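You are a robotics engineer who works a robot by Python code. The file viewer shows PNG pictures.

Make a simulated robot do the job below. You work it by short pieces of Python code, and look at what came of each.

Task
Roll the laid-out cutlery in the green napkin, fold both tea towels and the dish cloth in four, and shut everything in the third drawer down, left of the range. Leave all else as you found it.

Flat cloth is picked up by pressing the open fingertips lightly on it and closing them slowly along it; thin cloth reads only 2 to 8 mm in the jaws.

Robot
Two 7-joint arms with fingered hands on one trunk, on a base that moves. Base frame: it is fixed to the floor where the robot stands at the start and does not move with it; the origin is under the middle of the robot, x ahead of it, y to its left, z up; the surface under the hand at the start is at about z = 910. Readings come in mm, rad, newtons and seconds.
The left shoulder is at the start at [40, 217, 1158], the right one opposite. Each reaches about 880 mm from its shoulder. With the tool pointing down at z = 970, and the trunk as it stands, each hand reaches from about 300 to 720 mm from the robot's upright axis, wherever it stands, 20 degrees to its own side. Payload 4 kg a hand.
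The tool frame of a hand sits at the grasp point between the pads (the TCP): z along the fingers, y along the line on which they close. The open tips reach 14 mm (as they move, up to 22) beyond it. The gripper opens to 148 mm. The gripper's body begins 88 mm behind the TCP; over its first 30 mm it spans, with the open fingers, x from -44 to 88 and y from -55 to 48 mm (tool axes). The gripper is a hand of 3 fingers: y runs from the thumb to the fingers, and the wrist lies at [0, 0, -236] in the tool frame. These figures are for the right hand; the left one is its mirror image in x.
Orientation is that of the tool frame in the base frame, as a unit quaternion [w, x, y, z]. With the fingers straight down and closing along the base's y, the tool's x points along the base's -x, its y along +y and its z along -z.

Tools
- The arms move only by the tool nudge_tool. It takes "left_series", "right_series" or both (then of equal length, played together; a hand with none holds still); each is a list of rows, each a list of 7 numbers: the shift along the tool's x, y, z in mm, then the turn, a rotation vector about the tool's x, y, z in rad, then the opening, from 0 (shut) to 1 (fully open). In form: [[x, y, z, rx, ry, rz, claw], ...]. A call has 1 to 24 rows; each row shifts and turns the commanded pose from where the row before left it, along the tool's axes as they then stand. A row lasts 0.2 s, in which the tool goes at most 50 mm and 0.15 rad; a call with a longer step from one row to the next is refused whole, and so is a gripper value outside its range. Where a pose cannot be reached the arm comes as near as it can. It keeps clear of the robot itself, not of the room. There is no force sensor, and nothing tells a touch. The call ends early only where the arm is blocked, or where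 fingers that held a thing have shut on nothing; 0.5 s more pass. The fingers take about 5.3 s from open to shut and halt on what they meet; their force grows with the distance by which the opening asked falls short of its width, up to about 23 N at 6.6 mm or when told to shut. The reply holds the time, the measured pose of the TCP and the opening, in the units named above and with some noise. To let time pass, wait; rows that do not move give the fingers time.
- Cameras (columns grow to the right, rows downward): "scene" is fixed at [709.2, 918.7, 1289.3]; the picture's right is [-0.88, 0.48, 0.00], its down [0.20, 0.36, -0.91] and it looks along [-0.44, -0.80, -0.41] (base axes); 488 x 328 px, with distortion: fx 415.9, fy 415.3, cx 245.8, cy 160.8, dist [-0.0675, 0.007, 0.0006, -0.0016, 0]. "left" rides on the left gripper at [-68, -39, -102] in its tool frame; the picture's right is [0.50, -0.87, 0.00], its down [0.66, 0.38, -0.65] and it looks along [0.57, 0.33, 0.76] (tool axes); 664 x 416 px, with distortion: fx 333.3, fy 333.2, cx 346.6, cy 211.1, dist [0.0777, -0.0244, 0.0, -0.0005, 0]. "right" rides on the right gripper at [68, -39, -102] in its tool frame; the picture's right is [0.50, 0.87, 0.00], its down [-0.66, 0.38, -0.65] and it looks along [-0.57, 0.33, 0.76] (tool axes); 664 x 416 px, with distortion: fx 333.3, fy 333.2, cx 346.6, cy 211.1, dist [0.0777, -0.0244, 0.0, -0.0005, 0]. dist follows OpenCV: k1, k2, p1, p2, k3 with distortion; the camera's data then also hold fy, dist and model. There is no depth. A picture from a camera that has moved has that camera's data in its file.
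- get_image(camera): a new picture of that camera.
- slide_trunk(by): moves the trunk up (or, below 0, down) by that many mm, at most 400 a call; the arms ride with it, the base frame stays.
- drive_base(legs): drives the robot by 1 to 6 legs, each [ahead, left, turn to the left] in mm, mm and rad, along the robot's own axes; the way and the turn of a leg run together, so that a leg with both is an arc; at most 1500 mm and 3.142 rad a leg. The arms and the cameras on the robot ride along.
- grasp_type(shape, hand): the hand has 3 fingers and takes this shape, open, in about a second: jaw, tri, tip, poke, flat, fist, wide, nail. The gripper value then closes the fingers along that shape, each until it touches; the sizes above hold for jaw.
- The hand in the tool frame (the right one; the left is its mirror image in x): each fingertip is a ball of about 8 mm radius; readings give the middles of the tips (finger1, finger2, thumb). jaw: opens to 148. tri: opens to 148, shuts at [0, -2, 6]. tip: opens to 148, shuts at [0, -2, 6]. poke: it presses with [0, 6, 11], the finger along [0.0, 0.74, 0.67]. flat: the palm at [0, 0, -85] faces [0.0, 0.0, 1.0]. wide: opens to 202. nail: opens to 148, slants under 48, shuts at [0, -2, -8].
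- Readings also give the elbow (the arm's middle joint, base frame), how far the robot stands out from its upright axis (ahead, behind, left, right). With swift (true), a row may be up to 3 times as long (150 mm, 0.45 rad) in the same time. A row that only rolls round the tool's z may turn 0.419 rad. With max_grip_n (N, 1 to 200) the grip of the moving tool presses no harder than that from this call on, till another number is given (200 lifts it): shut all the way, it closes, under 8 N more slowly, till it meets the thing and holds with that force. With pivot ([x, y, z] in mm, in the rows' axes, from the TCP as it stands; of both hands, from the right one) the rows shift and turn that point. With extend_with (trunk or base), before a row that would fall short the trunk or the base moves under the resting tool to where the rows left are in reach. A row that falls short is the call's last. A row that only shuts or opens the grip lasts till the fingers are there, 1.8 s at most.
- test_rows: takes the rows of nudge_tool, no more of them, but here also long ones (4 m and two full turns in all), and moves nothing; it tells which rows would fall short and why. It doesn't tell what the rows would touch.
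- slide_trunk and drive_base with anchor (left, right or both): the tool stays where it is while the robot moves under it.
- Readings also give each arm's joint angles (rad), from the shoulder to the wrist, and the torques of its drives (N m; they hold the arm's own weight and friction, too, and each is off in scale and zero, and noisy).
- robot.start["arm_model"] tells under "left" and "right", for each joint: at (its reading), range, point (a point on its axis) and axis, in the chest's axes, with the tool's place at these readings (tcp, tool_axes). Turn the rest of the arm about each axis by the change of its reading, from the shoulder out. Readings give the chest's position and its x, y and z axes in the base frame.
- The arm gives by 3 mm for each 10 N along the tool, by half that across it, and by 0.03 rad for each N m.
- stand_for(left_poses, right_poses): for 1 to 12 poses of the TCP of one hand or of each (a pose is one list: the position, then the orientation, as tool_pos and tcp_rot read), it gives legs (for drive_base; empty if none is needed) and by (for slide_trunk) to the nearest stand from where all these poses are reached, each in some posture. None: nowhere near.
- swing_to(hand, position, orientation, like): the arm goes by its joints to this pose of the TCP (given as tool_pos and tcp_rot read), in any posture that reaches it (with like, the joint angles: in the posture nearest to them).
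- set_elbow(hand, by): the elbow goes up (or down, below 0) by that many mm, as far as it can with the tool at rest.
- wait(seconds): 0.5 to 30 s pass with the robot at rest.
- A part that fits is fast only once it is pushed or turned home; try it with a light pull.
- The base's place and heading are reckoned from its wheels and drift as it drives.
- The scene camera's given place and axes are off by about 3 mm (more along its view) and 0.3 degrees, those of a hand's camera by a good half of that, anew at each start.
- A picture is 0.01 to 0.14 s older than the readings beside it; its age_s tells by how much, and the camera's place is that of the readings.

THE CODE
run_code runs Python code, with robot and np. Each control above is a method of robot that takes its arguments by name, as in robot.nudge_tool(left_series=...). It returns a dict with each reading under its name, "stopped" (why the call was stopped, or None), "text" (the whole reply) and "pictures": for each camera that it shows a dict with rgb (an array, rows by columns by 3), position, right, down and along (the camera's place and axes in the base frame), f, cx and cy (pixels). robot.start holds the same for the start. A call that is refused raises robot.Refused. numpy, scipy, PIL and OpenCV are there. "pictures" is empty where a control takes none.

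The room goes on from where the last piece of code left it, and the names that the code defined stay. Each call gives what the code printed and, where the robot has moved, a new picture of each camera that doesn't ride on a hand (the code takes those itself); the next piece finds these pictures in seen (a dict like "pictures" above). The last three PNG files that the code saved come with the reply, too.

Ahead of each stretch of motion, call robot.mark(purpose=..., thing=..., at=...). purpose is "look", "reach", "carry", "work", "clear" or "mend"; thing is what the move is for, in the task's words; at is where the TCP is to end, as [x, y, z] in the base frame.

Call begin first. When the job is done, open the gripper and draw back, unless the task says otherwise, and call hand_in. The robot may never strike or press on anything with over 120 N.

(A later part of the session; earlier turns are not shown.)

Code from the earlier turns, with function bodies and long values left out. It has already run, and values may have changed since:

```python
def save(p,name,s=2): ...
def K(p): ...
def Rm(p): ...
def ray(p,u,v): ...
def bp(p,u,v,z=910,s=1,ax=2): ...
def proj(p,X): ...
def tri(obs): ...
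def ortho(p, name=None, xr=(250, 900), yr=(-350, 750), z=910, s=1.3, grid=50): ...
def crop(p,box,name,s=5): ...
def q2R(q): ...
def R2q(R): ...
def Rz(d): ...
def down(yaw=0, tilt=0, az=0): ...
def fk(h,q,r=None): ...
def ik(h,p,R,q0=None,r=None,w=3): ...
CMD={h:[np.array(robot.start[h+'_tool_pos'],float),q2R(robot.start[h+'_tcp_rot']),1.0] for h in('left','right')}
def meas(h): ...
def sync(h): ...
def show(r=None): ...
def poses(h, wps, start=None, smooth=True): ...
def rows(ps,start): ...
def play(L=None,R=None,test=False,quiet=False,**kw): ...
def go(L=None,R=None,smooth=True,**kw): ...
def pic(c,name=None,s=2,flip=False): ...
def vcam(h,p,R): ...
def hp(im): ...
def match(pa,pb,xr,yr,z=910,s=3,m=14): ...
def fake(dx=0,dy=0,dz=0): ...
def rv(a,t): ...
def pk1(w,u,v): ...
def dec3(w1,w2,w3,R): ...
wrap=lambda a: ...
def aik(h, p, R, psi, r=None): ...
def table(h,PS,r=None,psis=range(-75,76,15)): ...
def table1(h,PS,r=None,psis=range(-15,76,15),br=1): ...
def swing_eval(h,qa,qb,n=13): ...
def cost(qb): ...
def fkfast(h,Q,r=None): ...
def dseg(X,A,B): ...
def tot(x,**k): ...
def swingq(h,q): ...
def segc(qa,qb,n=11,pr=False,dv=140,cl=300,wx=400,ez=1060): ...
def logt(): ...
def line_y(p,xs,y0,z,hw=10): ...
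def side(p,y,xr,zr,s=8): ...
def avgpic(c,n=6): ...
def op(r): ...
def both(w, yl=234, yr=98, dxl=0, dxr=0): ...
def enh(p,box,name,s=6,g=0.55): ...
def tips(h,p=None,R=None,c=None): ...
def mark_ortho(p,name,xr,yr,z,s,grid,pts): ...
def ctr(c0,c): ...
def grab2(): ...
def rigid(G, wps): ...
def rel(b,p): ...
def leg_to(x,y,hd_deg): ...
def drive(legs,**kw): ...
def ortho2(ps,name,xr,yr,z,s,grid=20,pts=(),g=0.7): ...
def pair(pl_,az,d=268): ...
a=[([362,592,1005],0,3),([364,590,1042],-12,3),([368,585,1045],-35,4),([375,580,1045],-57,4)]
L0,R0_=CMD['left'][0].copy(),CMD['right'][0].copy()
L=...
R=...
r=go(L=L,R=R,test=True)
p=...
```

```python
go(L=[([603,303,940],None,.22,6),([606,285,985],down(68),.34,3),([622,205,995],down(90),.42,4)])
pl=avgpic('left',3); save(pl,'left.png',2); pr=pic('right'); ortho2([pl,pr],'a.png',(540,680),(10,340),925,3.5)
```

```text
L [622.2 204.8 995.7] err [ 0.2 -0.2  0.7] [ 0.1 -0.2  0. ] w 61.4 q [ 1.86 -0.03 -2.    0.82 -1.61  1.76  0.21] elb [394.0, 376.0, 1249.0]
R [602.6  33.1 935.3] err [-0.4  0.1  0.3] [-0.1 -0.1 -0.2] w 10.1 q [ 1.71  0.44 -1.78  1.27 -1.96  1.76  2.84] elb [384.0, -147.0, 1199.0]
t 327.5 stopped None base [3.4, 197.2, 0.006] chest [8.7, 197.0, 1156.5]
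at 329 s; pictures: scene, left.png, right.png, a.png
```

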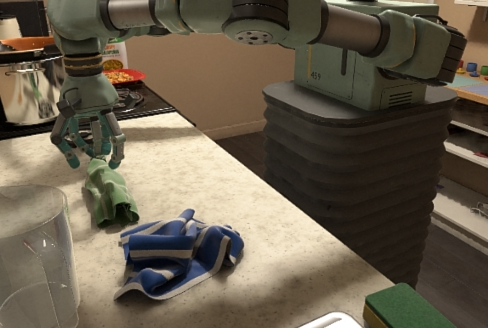

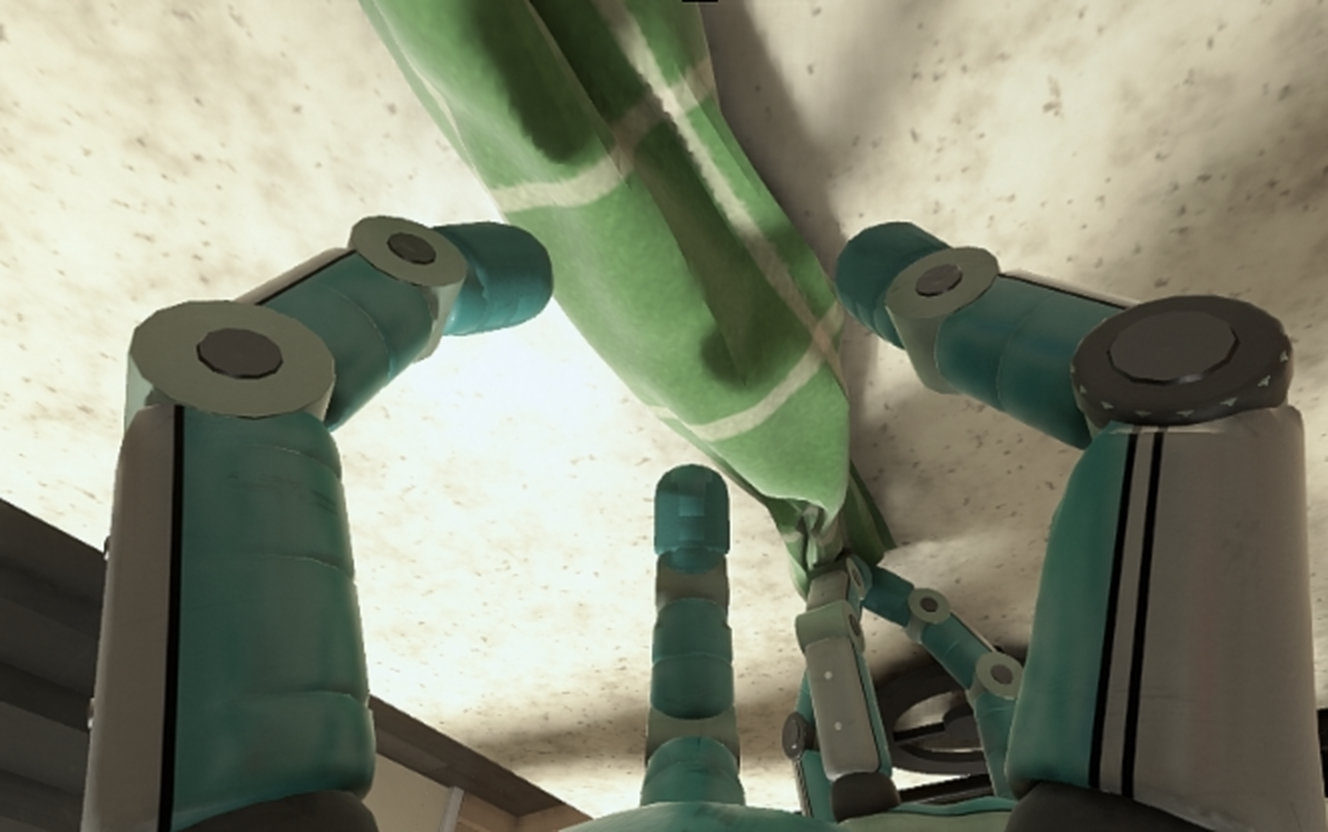

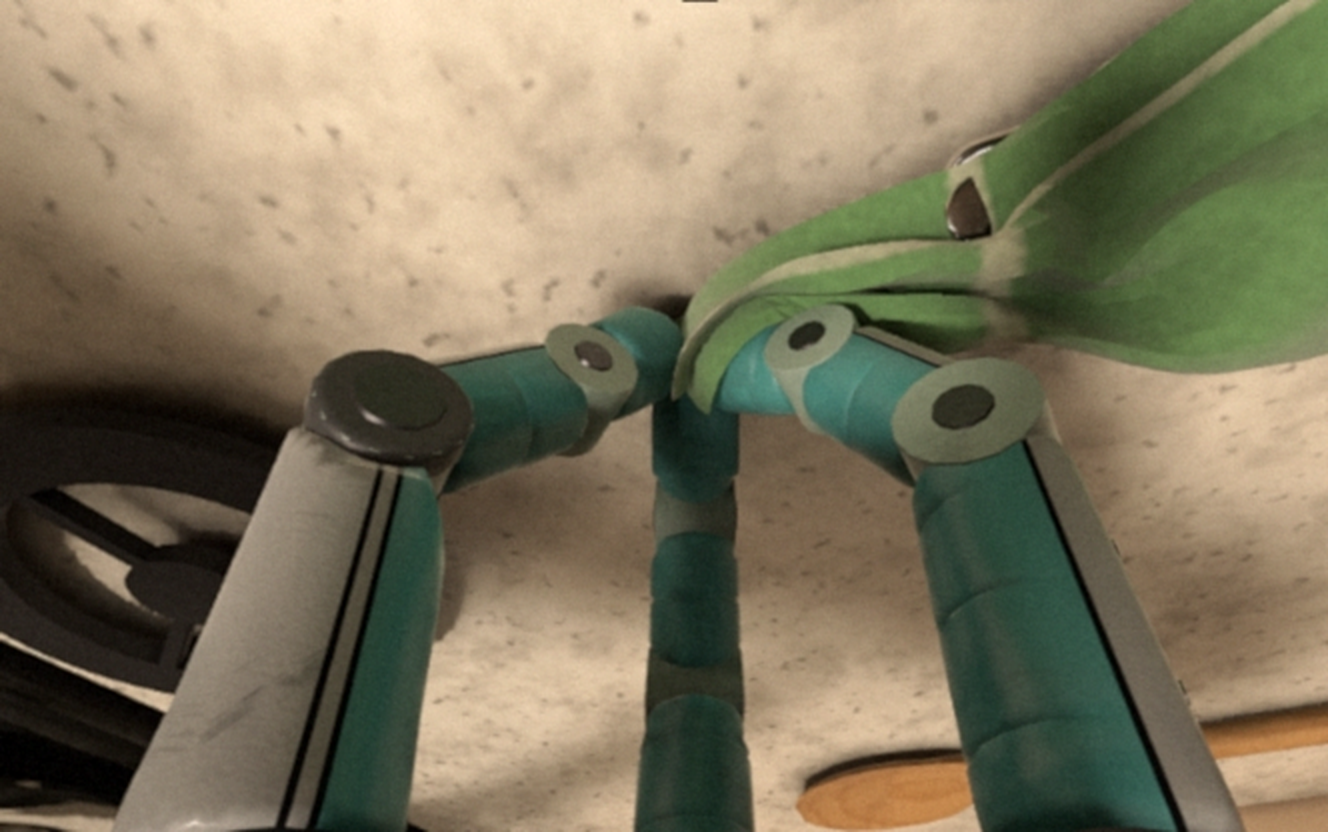

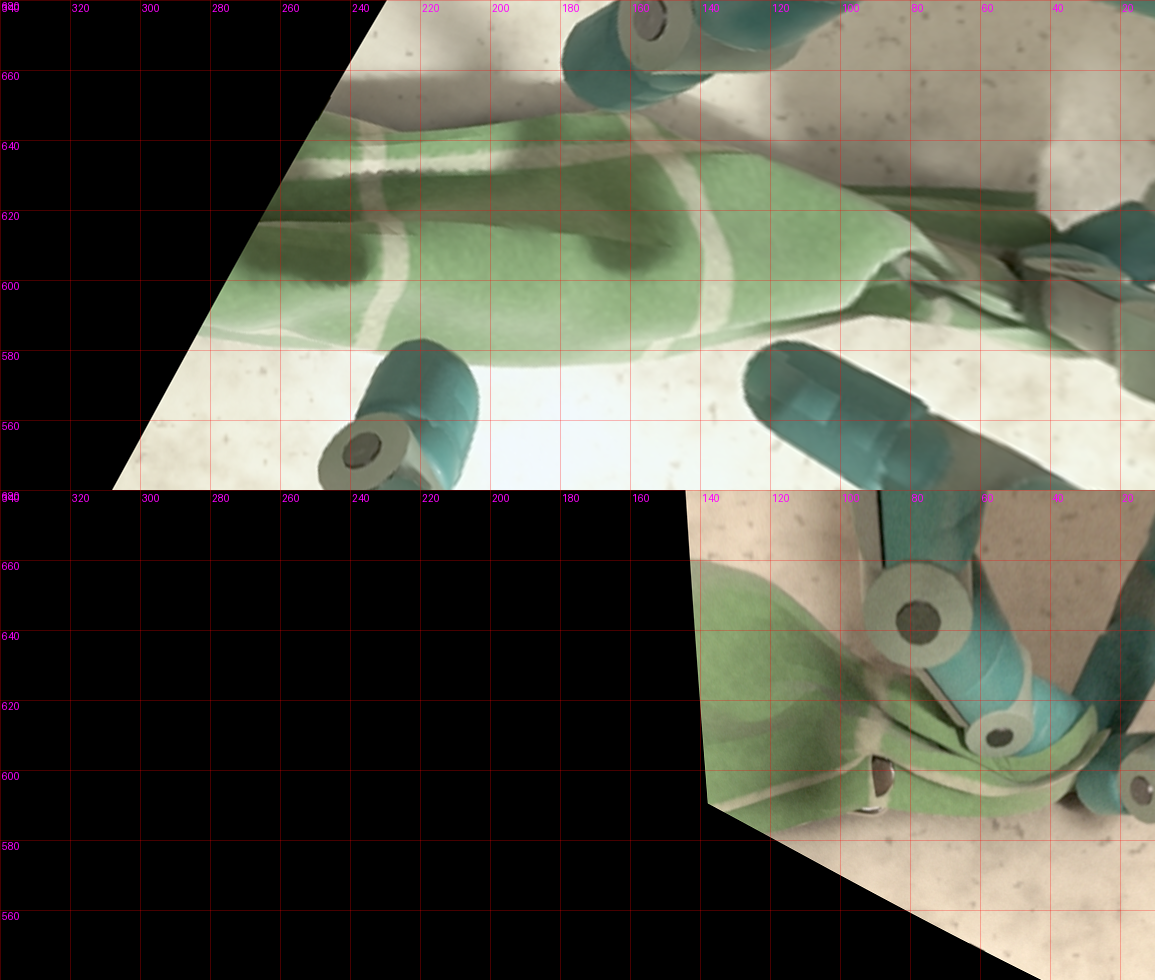

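```python
go(R=[([603,35,939],None,.22,6),([612,40,985],down(-40),.34,3),([632,55,985],down(30),.36,9)],
   L=[(None,None,None,6),([635,260,995],down(110),None,5),([640,300,990],down(150),.36,7)])
pl=avgpic('left',2); save(pl,'left.png',2); pr=avgpic('right',2); save(pr,'right.png',2); ortho2([pl,pr],'a.png',(540,680),(0,350),916,3.5)
```

```text
L [640.4 300.  990.5] err [0.4 0.  0.5] [ 0.1  0.2 -0. ] w 53.0 q [ 1.86  0.15 -2.02  0.88 -1.64  1.75  1.14] elb [395.0, 444.0, 1248.0]
R [631.9  54.6 985.4] err [-0.1 -0.4  0.4] [-0.1 -0.3  0. ] w 51.1 q [ 1.82  0.3  -1.89  1.04 -1.81  1.79  1.18] elb [391.0, -99.0, 1238.0]
t 338.0 stopped None base [3.4, 197.2, 0.006] chest [8.9, 197.0, 1156.5]
at 338 s; pictures: scene, left.png, right.png, a.png
```

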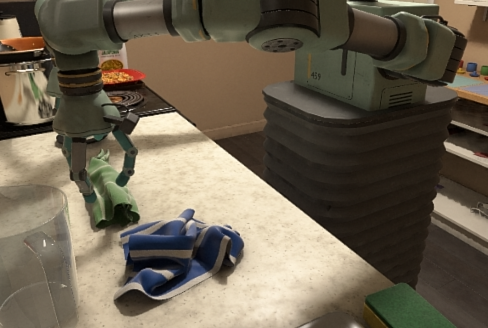

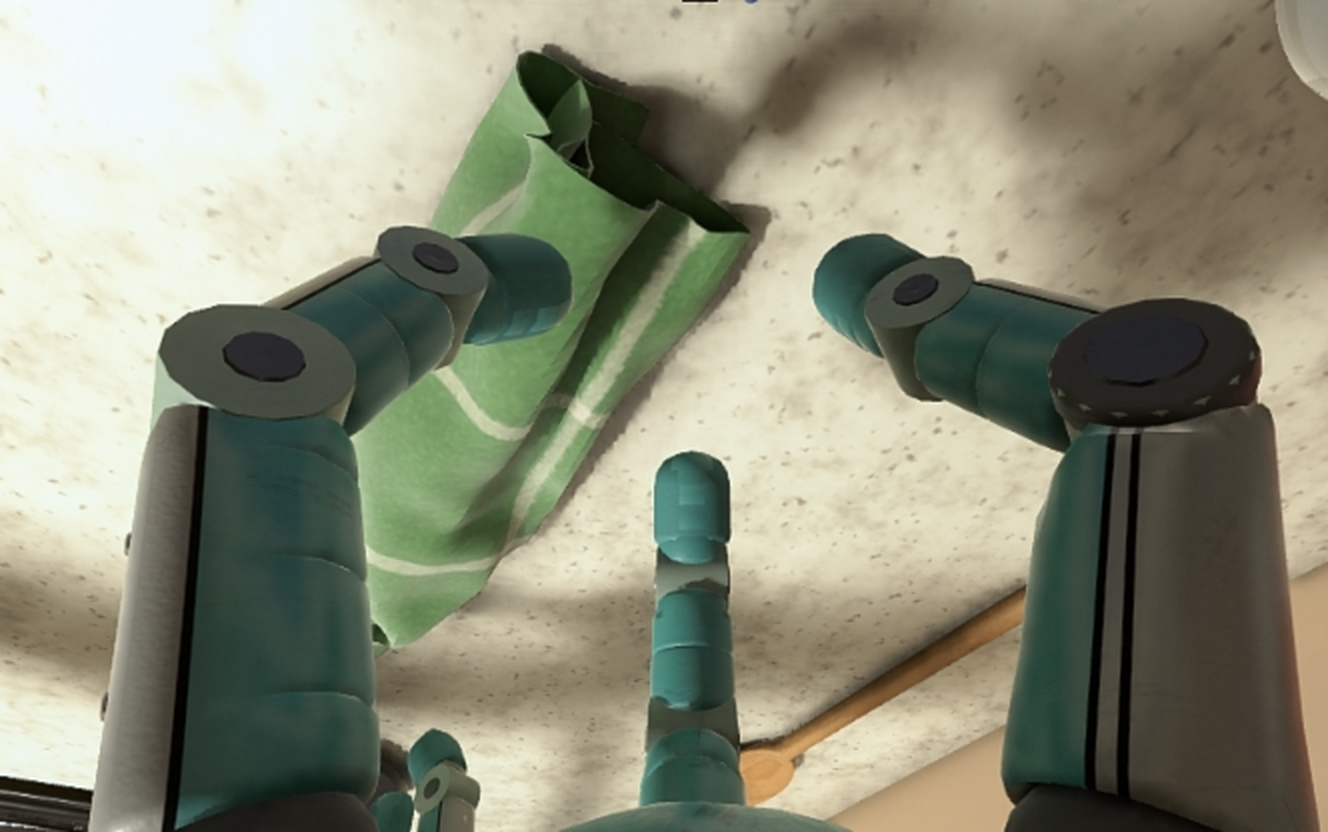

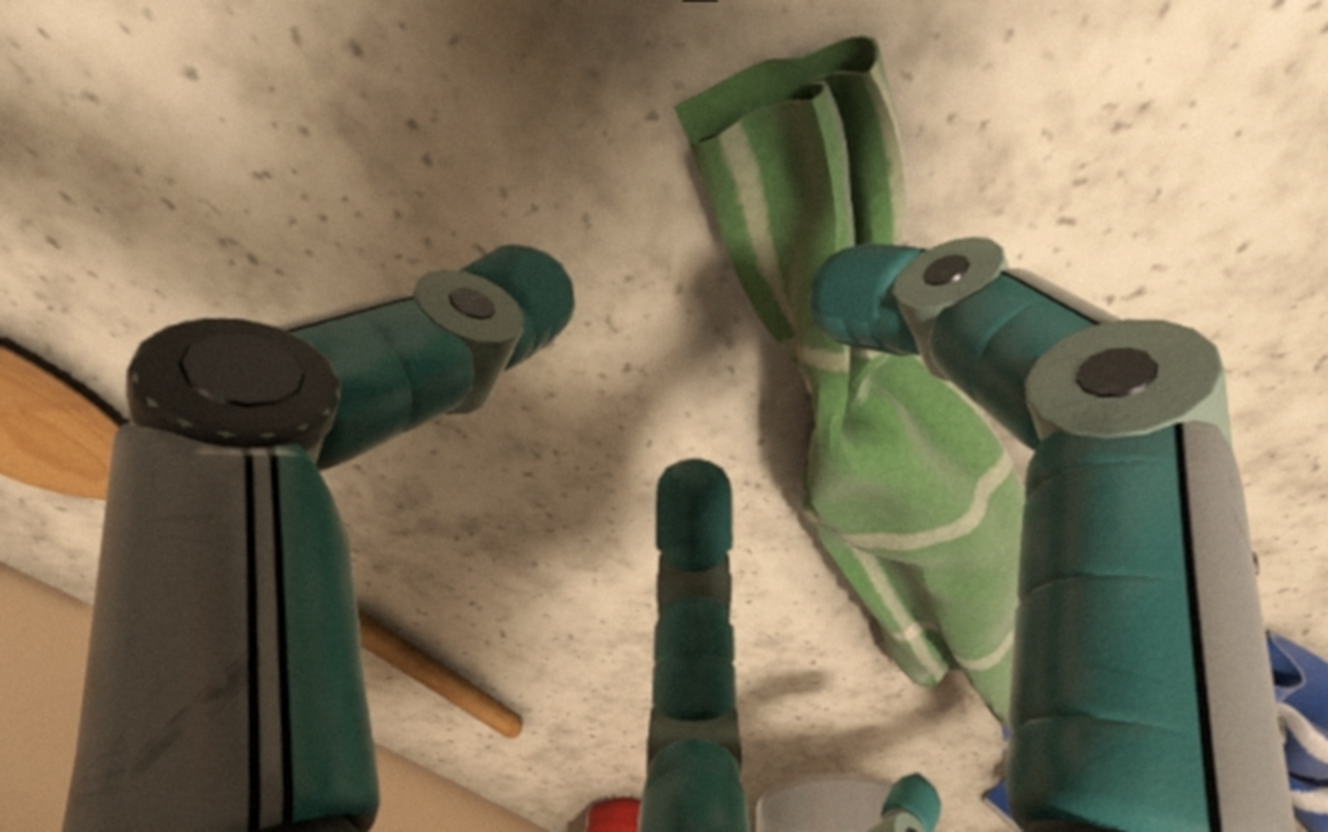

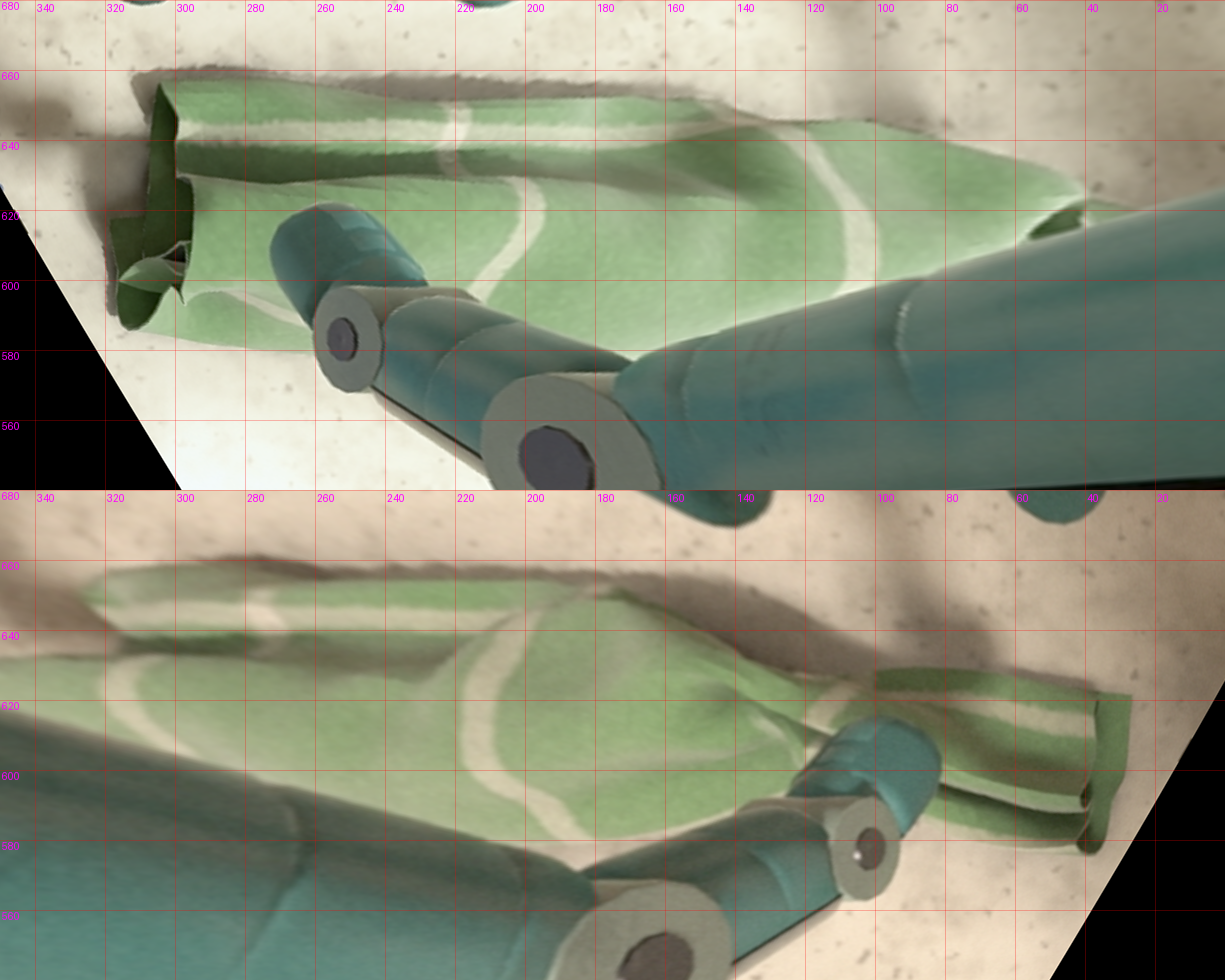

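```python
for a,b in [((748,232),(935,683)),((583,411),(912,637)),((520,432),(965,664)),((465,405),(990,662)),((412,567),(940,535)),((490,562),(850,537)),((380,560),(972,515))]:
    X,e=tri([(pl,*a,2),(pr,*b,2)]); print(X.round(0),e)
p=avgpic('scene',6); enh(p,(70,140,160,240),'b.png',10,0.7)
enh(pl,(230,10,390,140),'a.png',8,0.6)
print(tri([(pl,654,205,2),(p,118,207,1)]))
```

```text
[649. 308. 925.] [3.8, 3.8]
[638. 240. 939.] [0.3, 0.3]
[622. 238. 955.] [0.1, 0.1]
[609. 240. 956.] [3.7, 3.7]
[610. 163. 955.] [2.5, 2.5]
[636. 164. 944.] [0.7, 0.7]
[600. 160. 953.] [2.9, 2.9]
(array([617.56, 313.5 , 947.89]), [7.4, 7.4])
at 338 s; pictures: b.png, a.png
```

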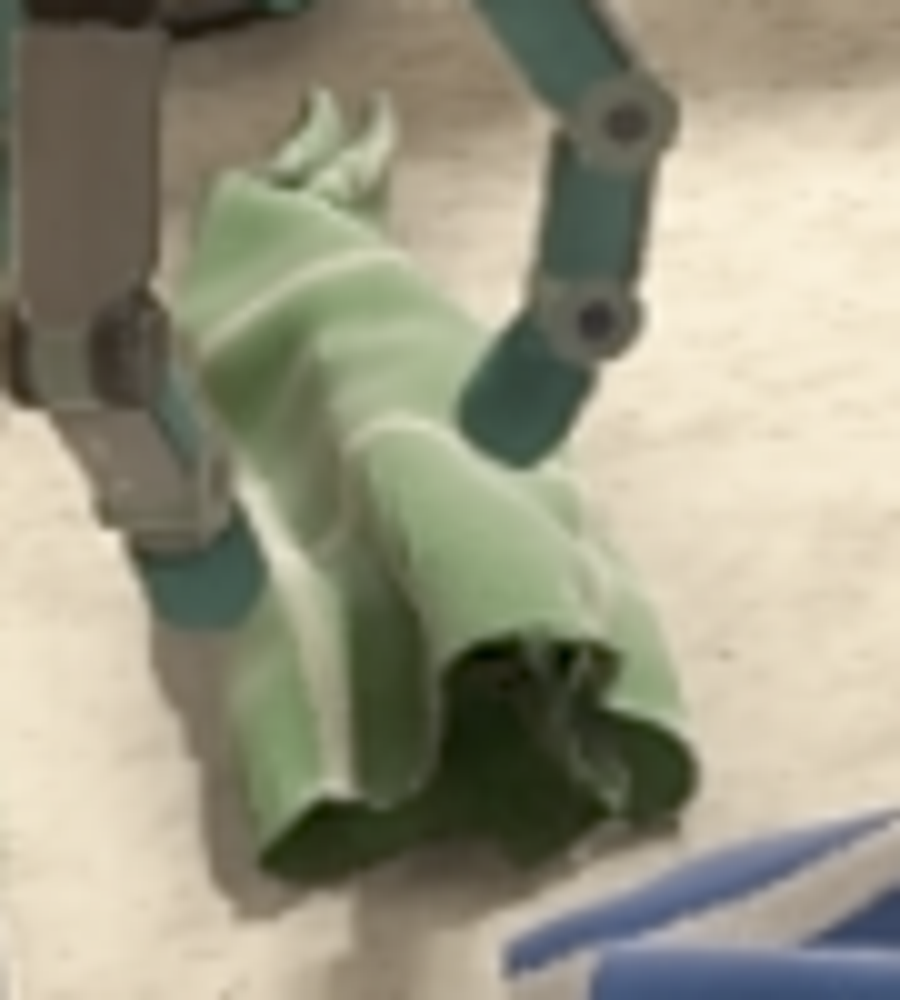

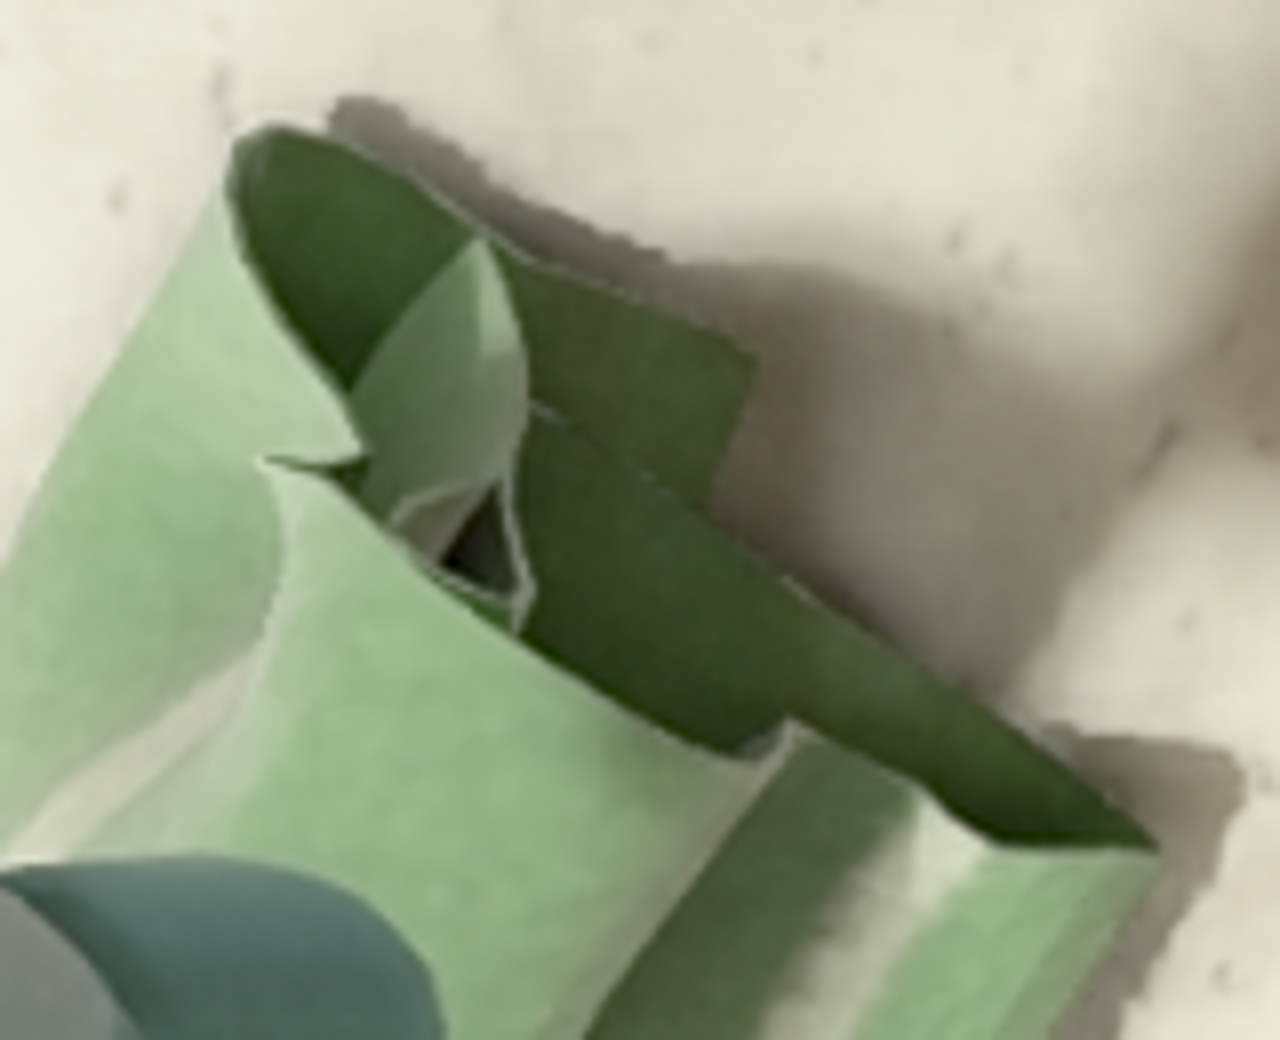

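```python
robot.mark(purpose='mend',thing='outer turn of the napkin',at=[617,275,949])
L=[([621,280,975],None,.36,3),([620,277,949],None,None,2)]
R=[([622,130,980],None,.40,4),([622,138,948],None,None,2)]
go(L=L,R=R,quiet=True)
go(L=[(None,None,.02,9),(None,None,0,1)],R=[(None,None,.02,9),(None,None,0,1)],max_grip_n=7)
go(L=[([625,277,1005],None,None,4)],R=[([627,138,1004],None,None,4)])
p=avgpic('scene',2); enh(p,(40,110,170,240),'a.png',8,0.7); pl=pic('left'); pr=pic('right')
```

```text
L [620.5 276.6 949.5] err [ 0.5 -0.4  0.5] [ 0.1  0.2 -0. ] w 13.2 q [ 1.81  0.17 -1.99  1.03 -1.66  1.65  1.33] elb [399.0, 449.0, 1231.0]
R [622.3 137.3 947.6] err [ 0.3 -0.7 -0.4] [-0.1 -0.3 -0.1] w 17.5 q [ 1.75  0.15 -1.86  1.01 -1.82  1.73  1.34] elb [404.0, -45.0, 1213.0]
t 344.5 stopped None base [3.4, 197.2, 0.006] chest [8.9, 197.5, 1156.5]
L [ 625.9  276.5 1005.3] err [ 0.9 -0.5  0.3] [ 0.1  0.2 -0. ] w 8.9 q [ 1.89  0.14 -2.    0.95 -1.63  1.76  1.22] elb [392.0, 438.0, 1261.0]
R [ 627.   137.1 1003.3] err [ 0.  -0.9 -0.7] [-0.1 -0.3 -0.1] w 11.5 q [ 1.84  0.12 -1.87  0.93 -1.79  1.84  1.23] elb [398.0, -34.0, 1246.0]
t 346.3 stopped None base [3.4, 197.2, 0.006] chest [9.2, 197.5, 1156.5]
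at 349 s; pictures: scene, a.png, left.png, right.png
```

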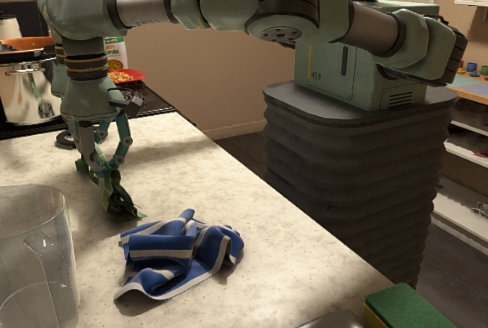

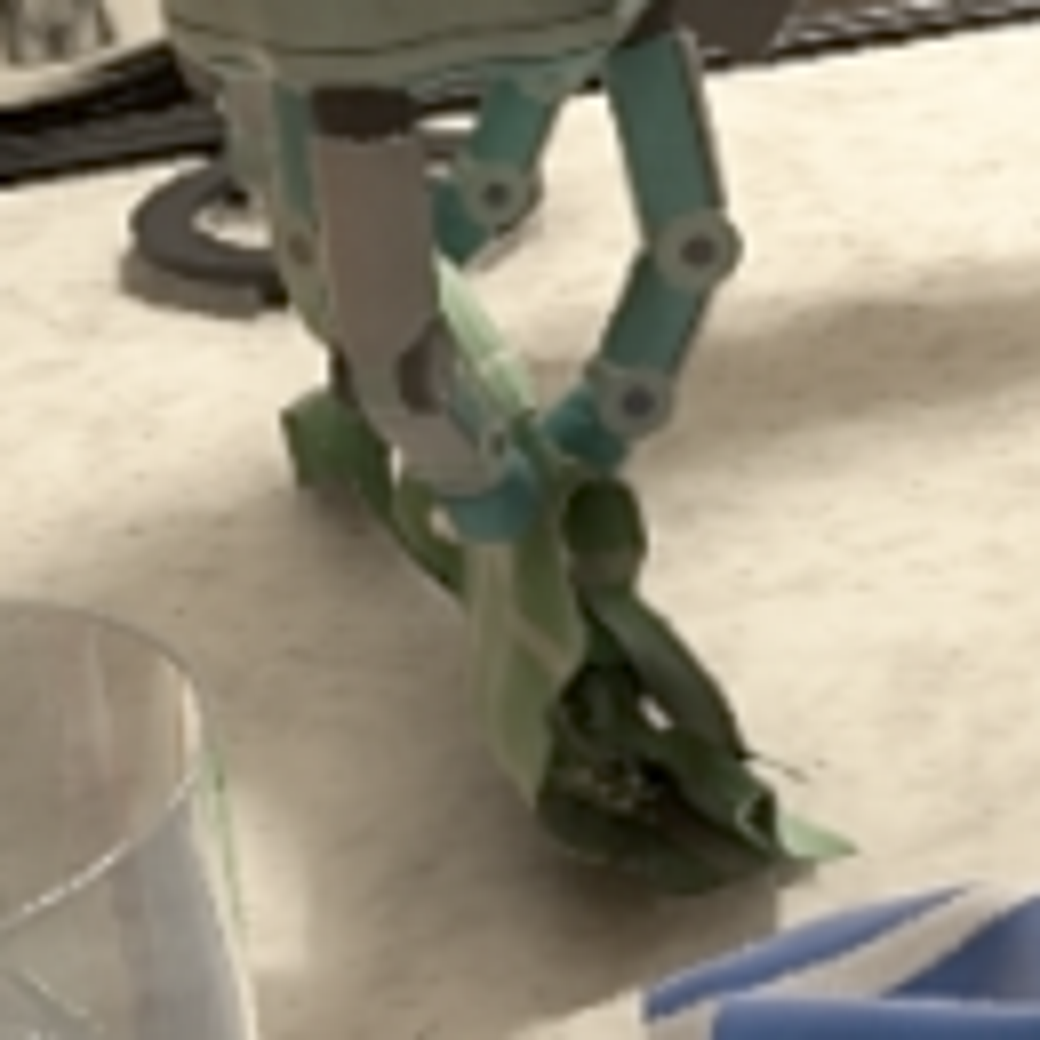

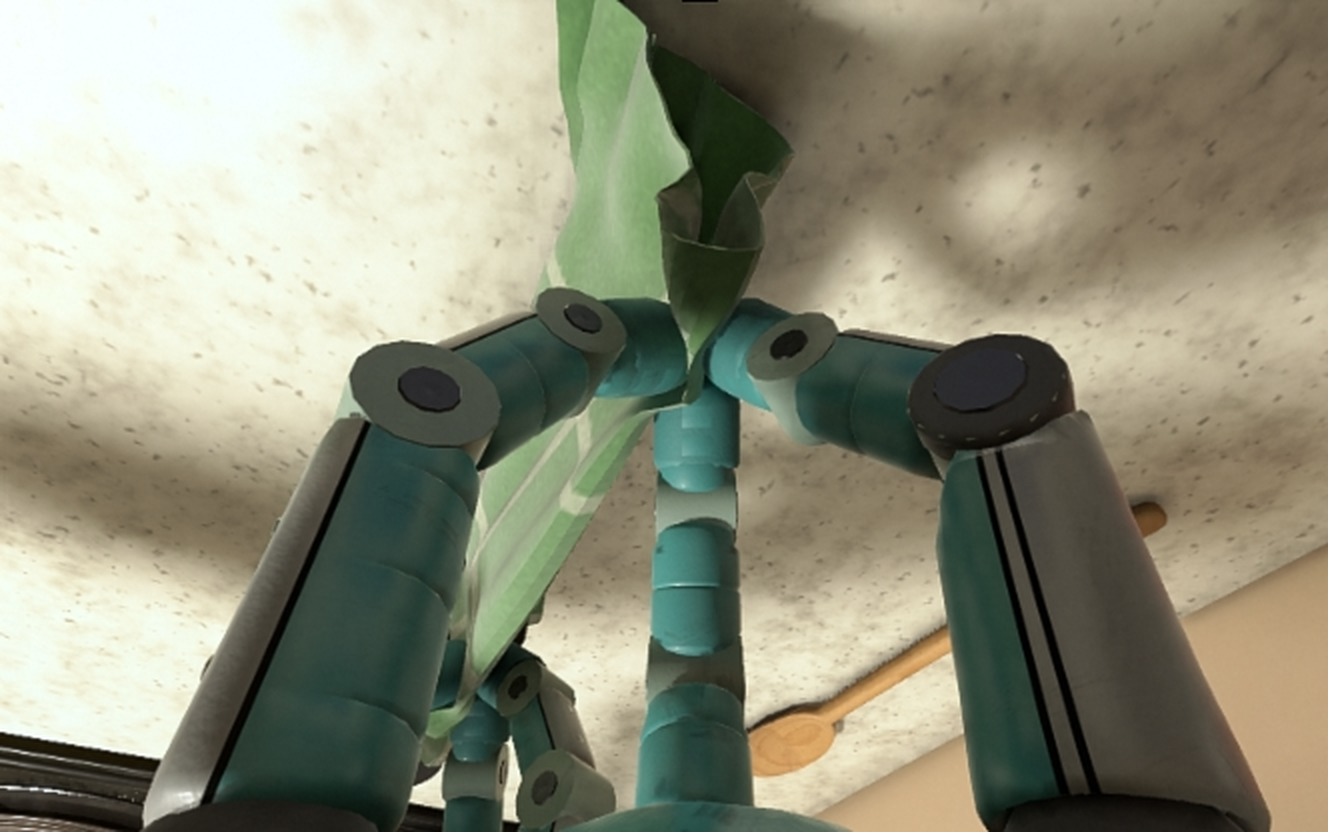

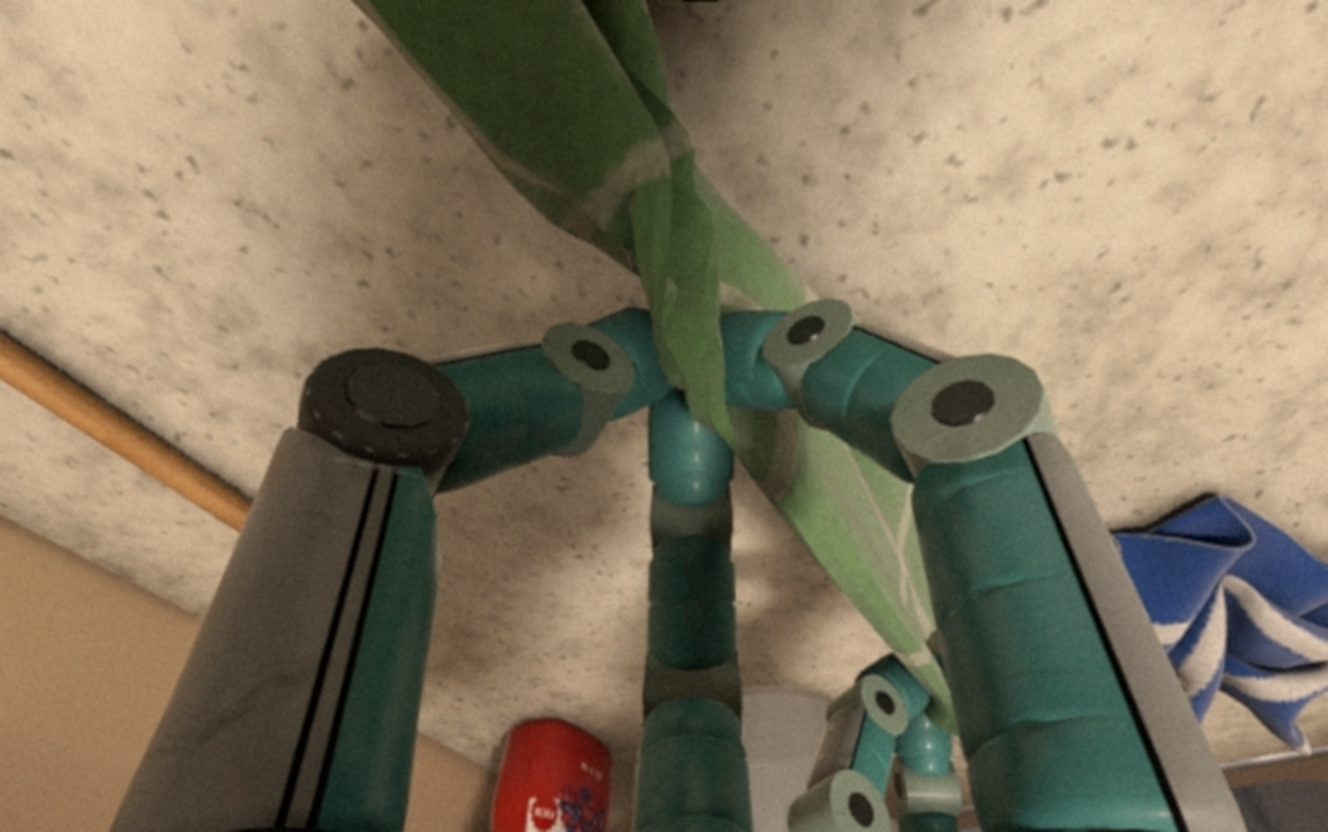

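```python
go(L=[([600,275,1040],None,None,3),([565,273,1075],None,None,4)],R=[([600,136,1040],None,None,3),([565,134,1075],None,None,4)])
p=avgpic('scene',2); enh(p,(60,70,220,240),'a.png',7,0.7); pl=pic('left'); pr=pic('right')
```

```text
L [ 564.3  272.8 1075.2] err [-0.7 -0.2  0.2] [ 0.   0.1 -0.1] w 8.6 q [ 2.06  0.24 -1.95  1.25 -1.61  1.81  1.38] elb [364.9, 474.0, 1318.0]
R [ 564.7  133.  1074.5] err [-0.3 -1.  -0.5] [-0.1 -0.4 -0.1] w 11.5 q [ 2.    0.25 -1.82  1.25 -1.76  1.91  1.4 ] elb [375.0, -79.0, 1300.0]
t 354.2 stopped None base [3.4, 197.2, 0.006] chest [8.0, 197.4, 1156.5]
at 355 s; pictures: scene, a.png, left.png, right.png
```

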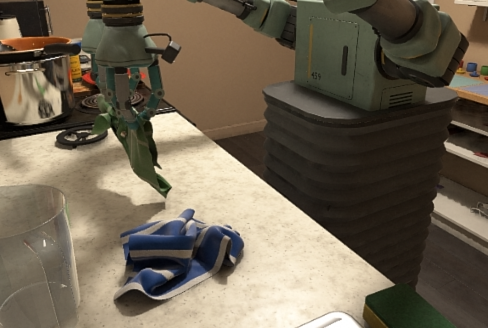

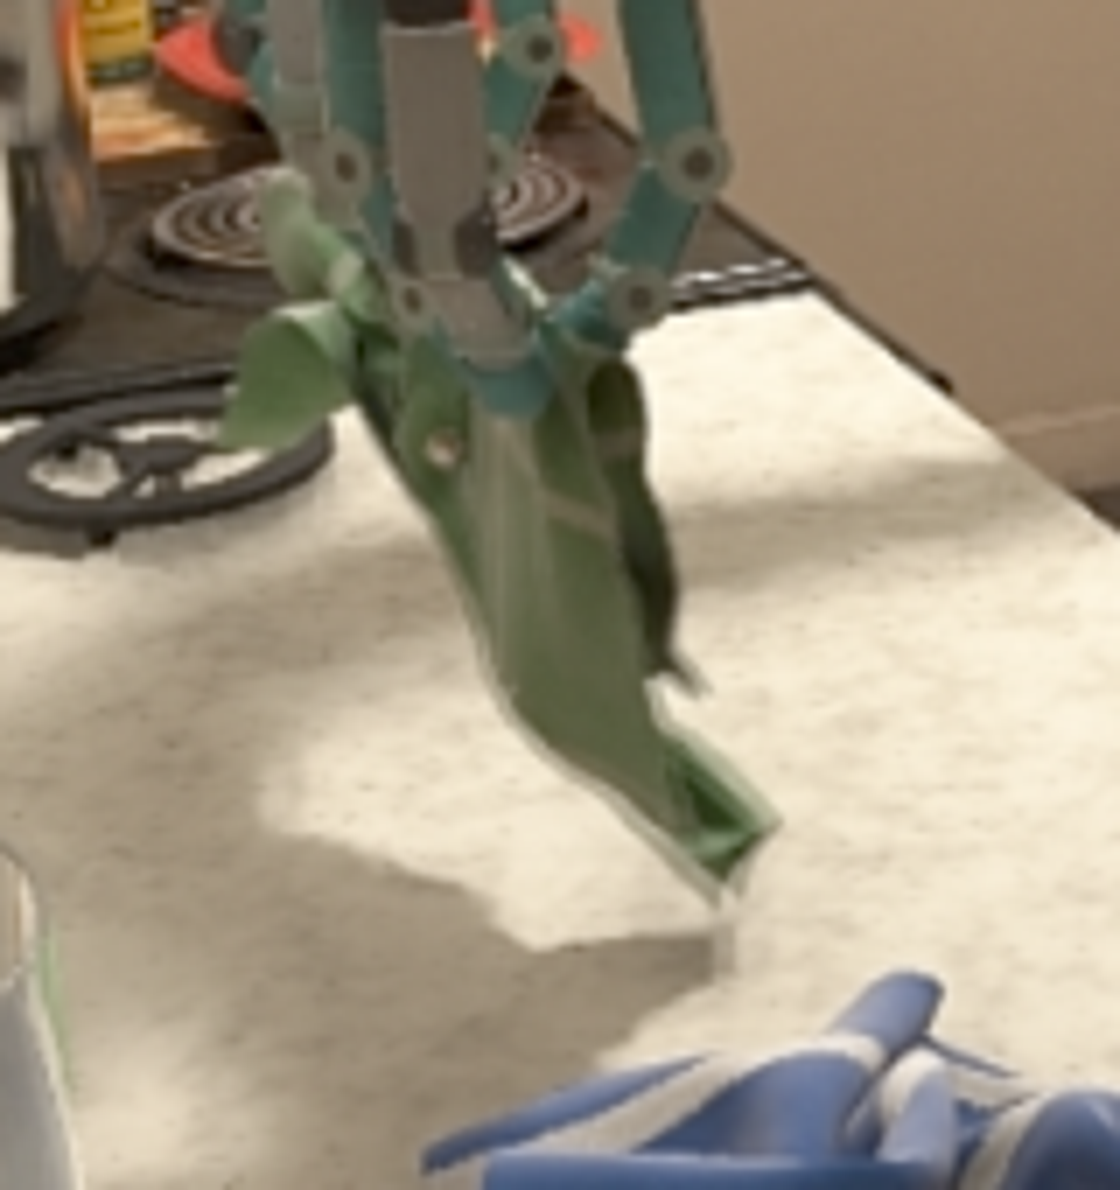

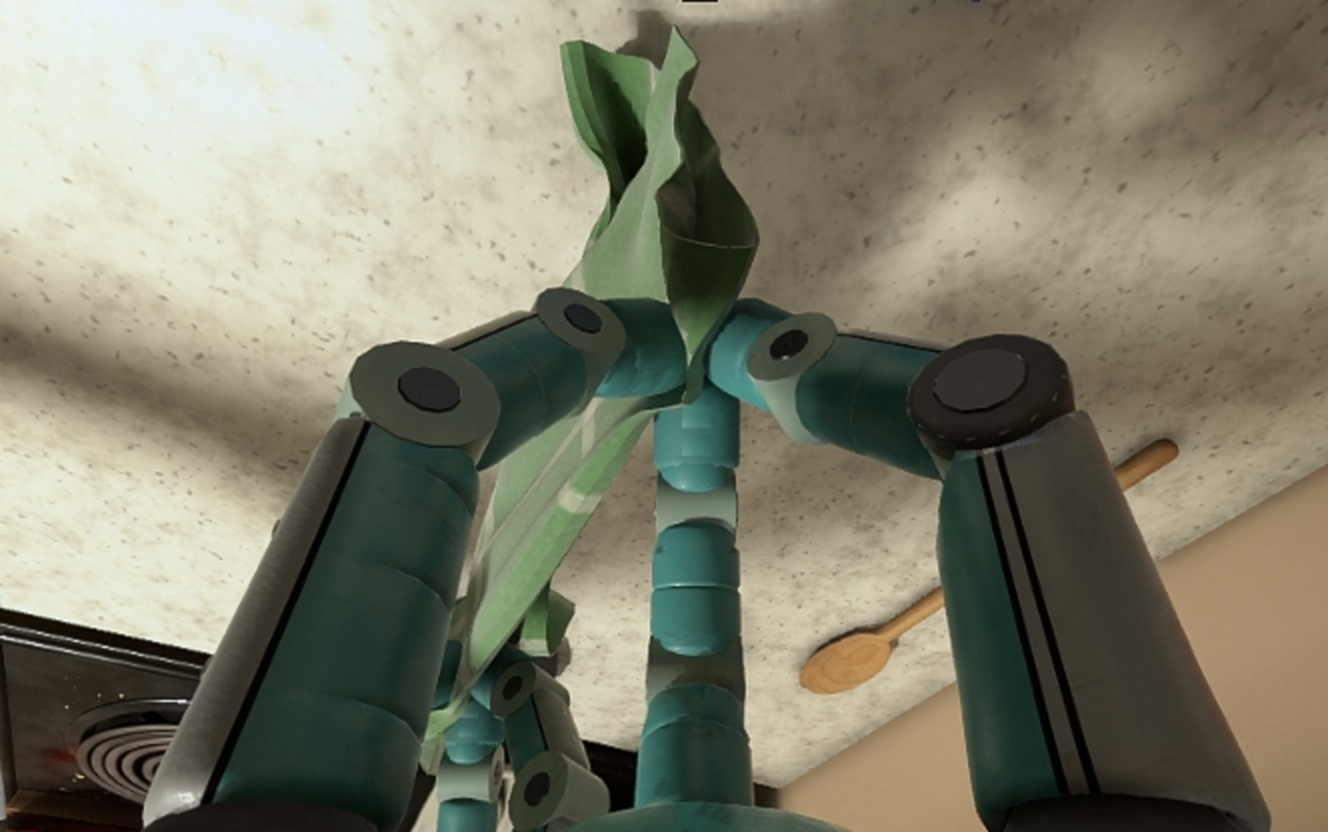

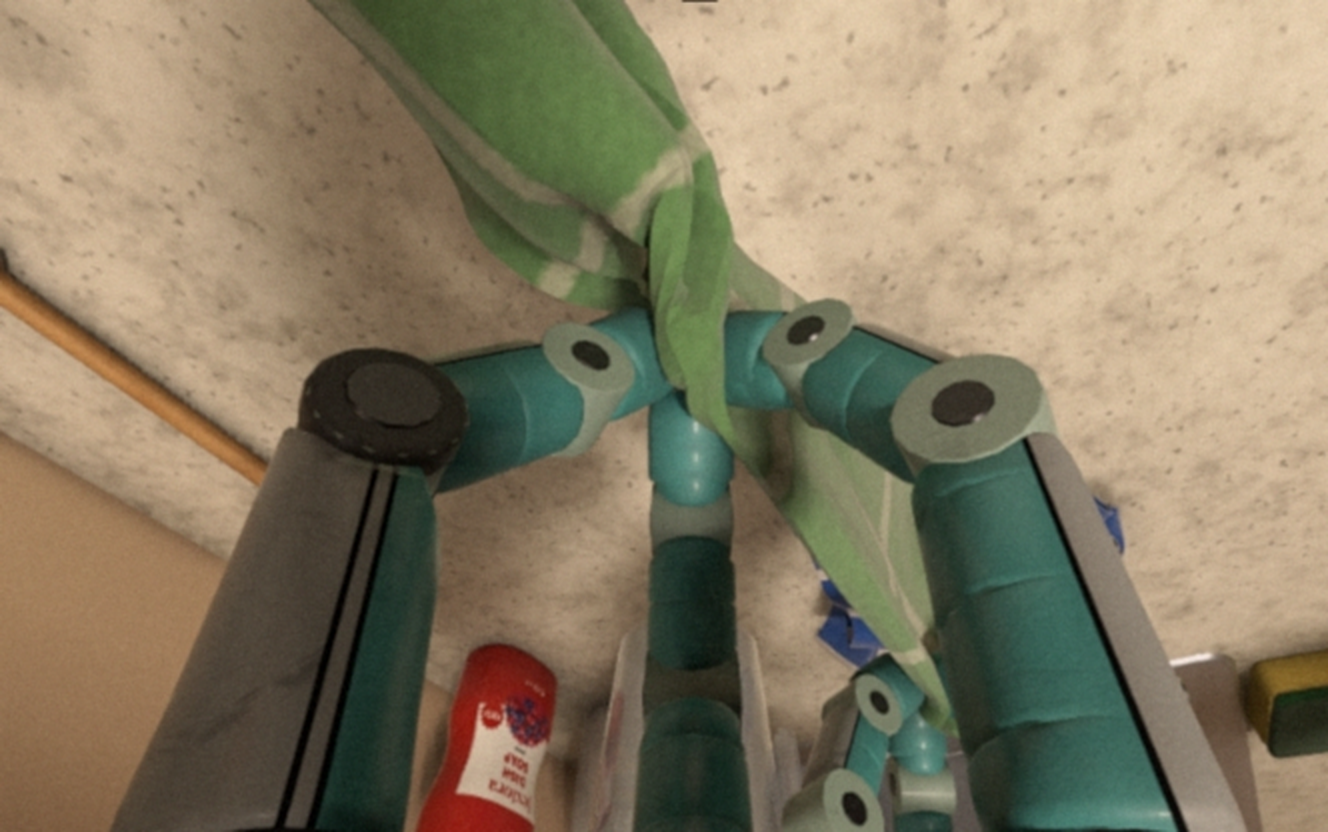

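```python
p=avgpic('scene',10); enh(p,(85,85,185,205),'a.png',10,0.55)
pl=avgpic('left',4); enh(pl,(260,0,400,170),'b.png',6,0.7)
print(tri([(pl,562,42,2),(p,60+778/7,70+825/7,1)]),tri([(pl,675,27,2),(p,60+705/7,70+690/7,1)]))
```

```text
(array([511.49, 278.78, 937.87]), [3.2, 3.2]) (array([536.16, 310.26, 995.31]), [3.1, 3.1])
at 355 s; pictures: a.png, b.png
```

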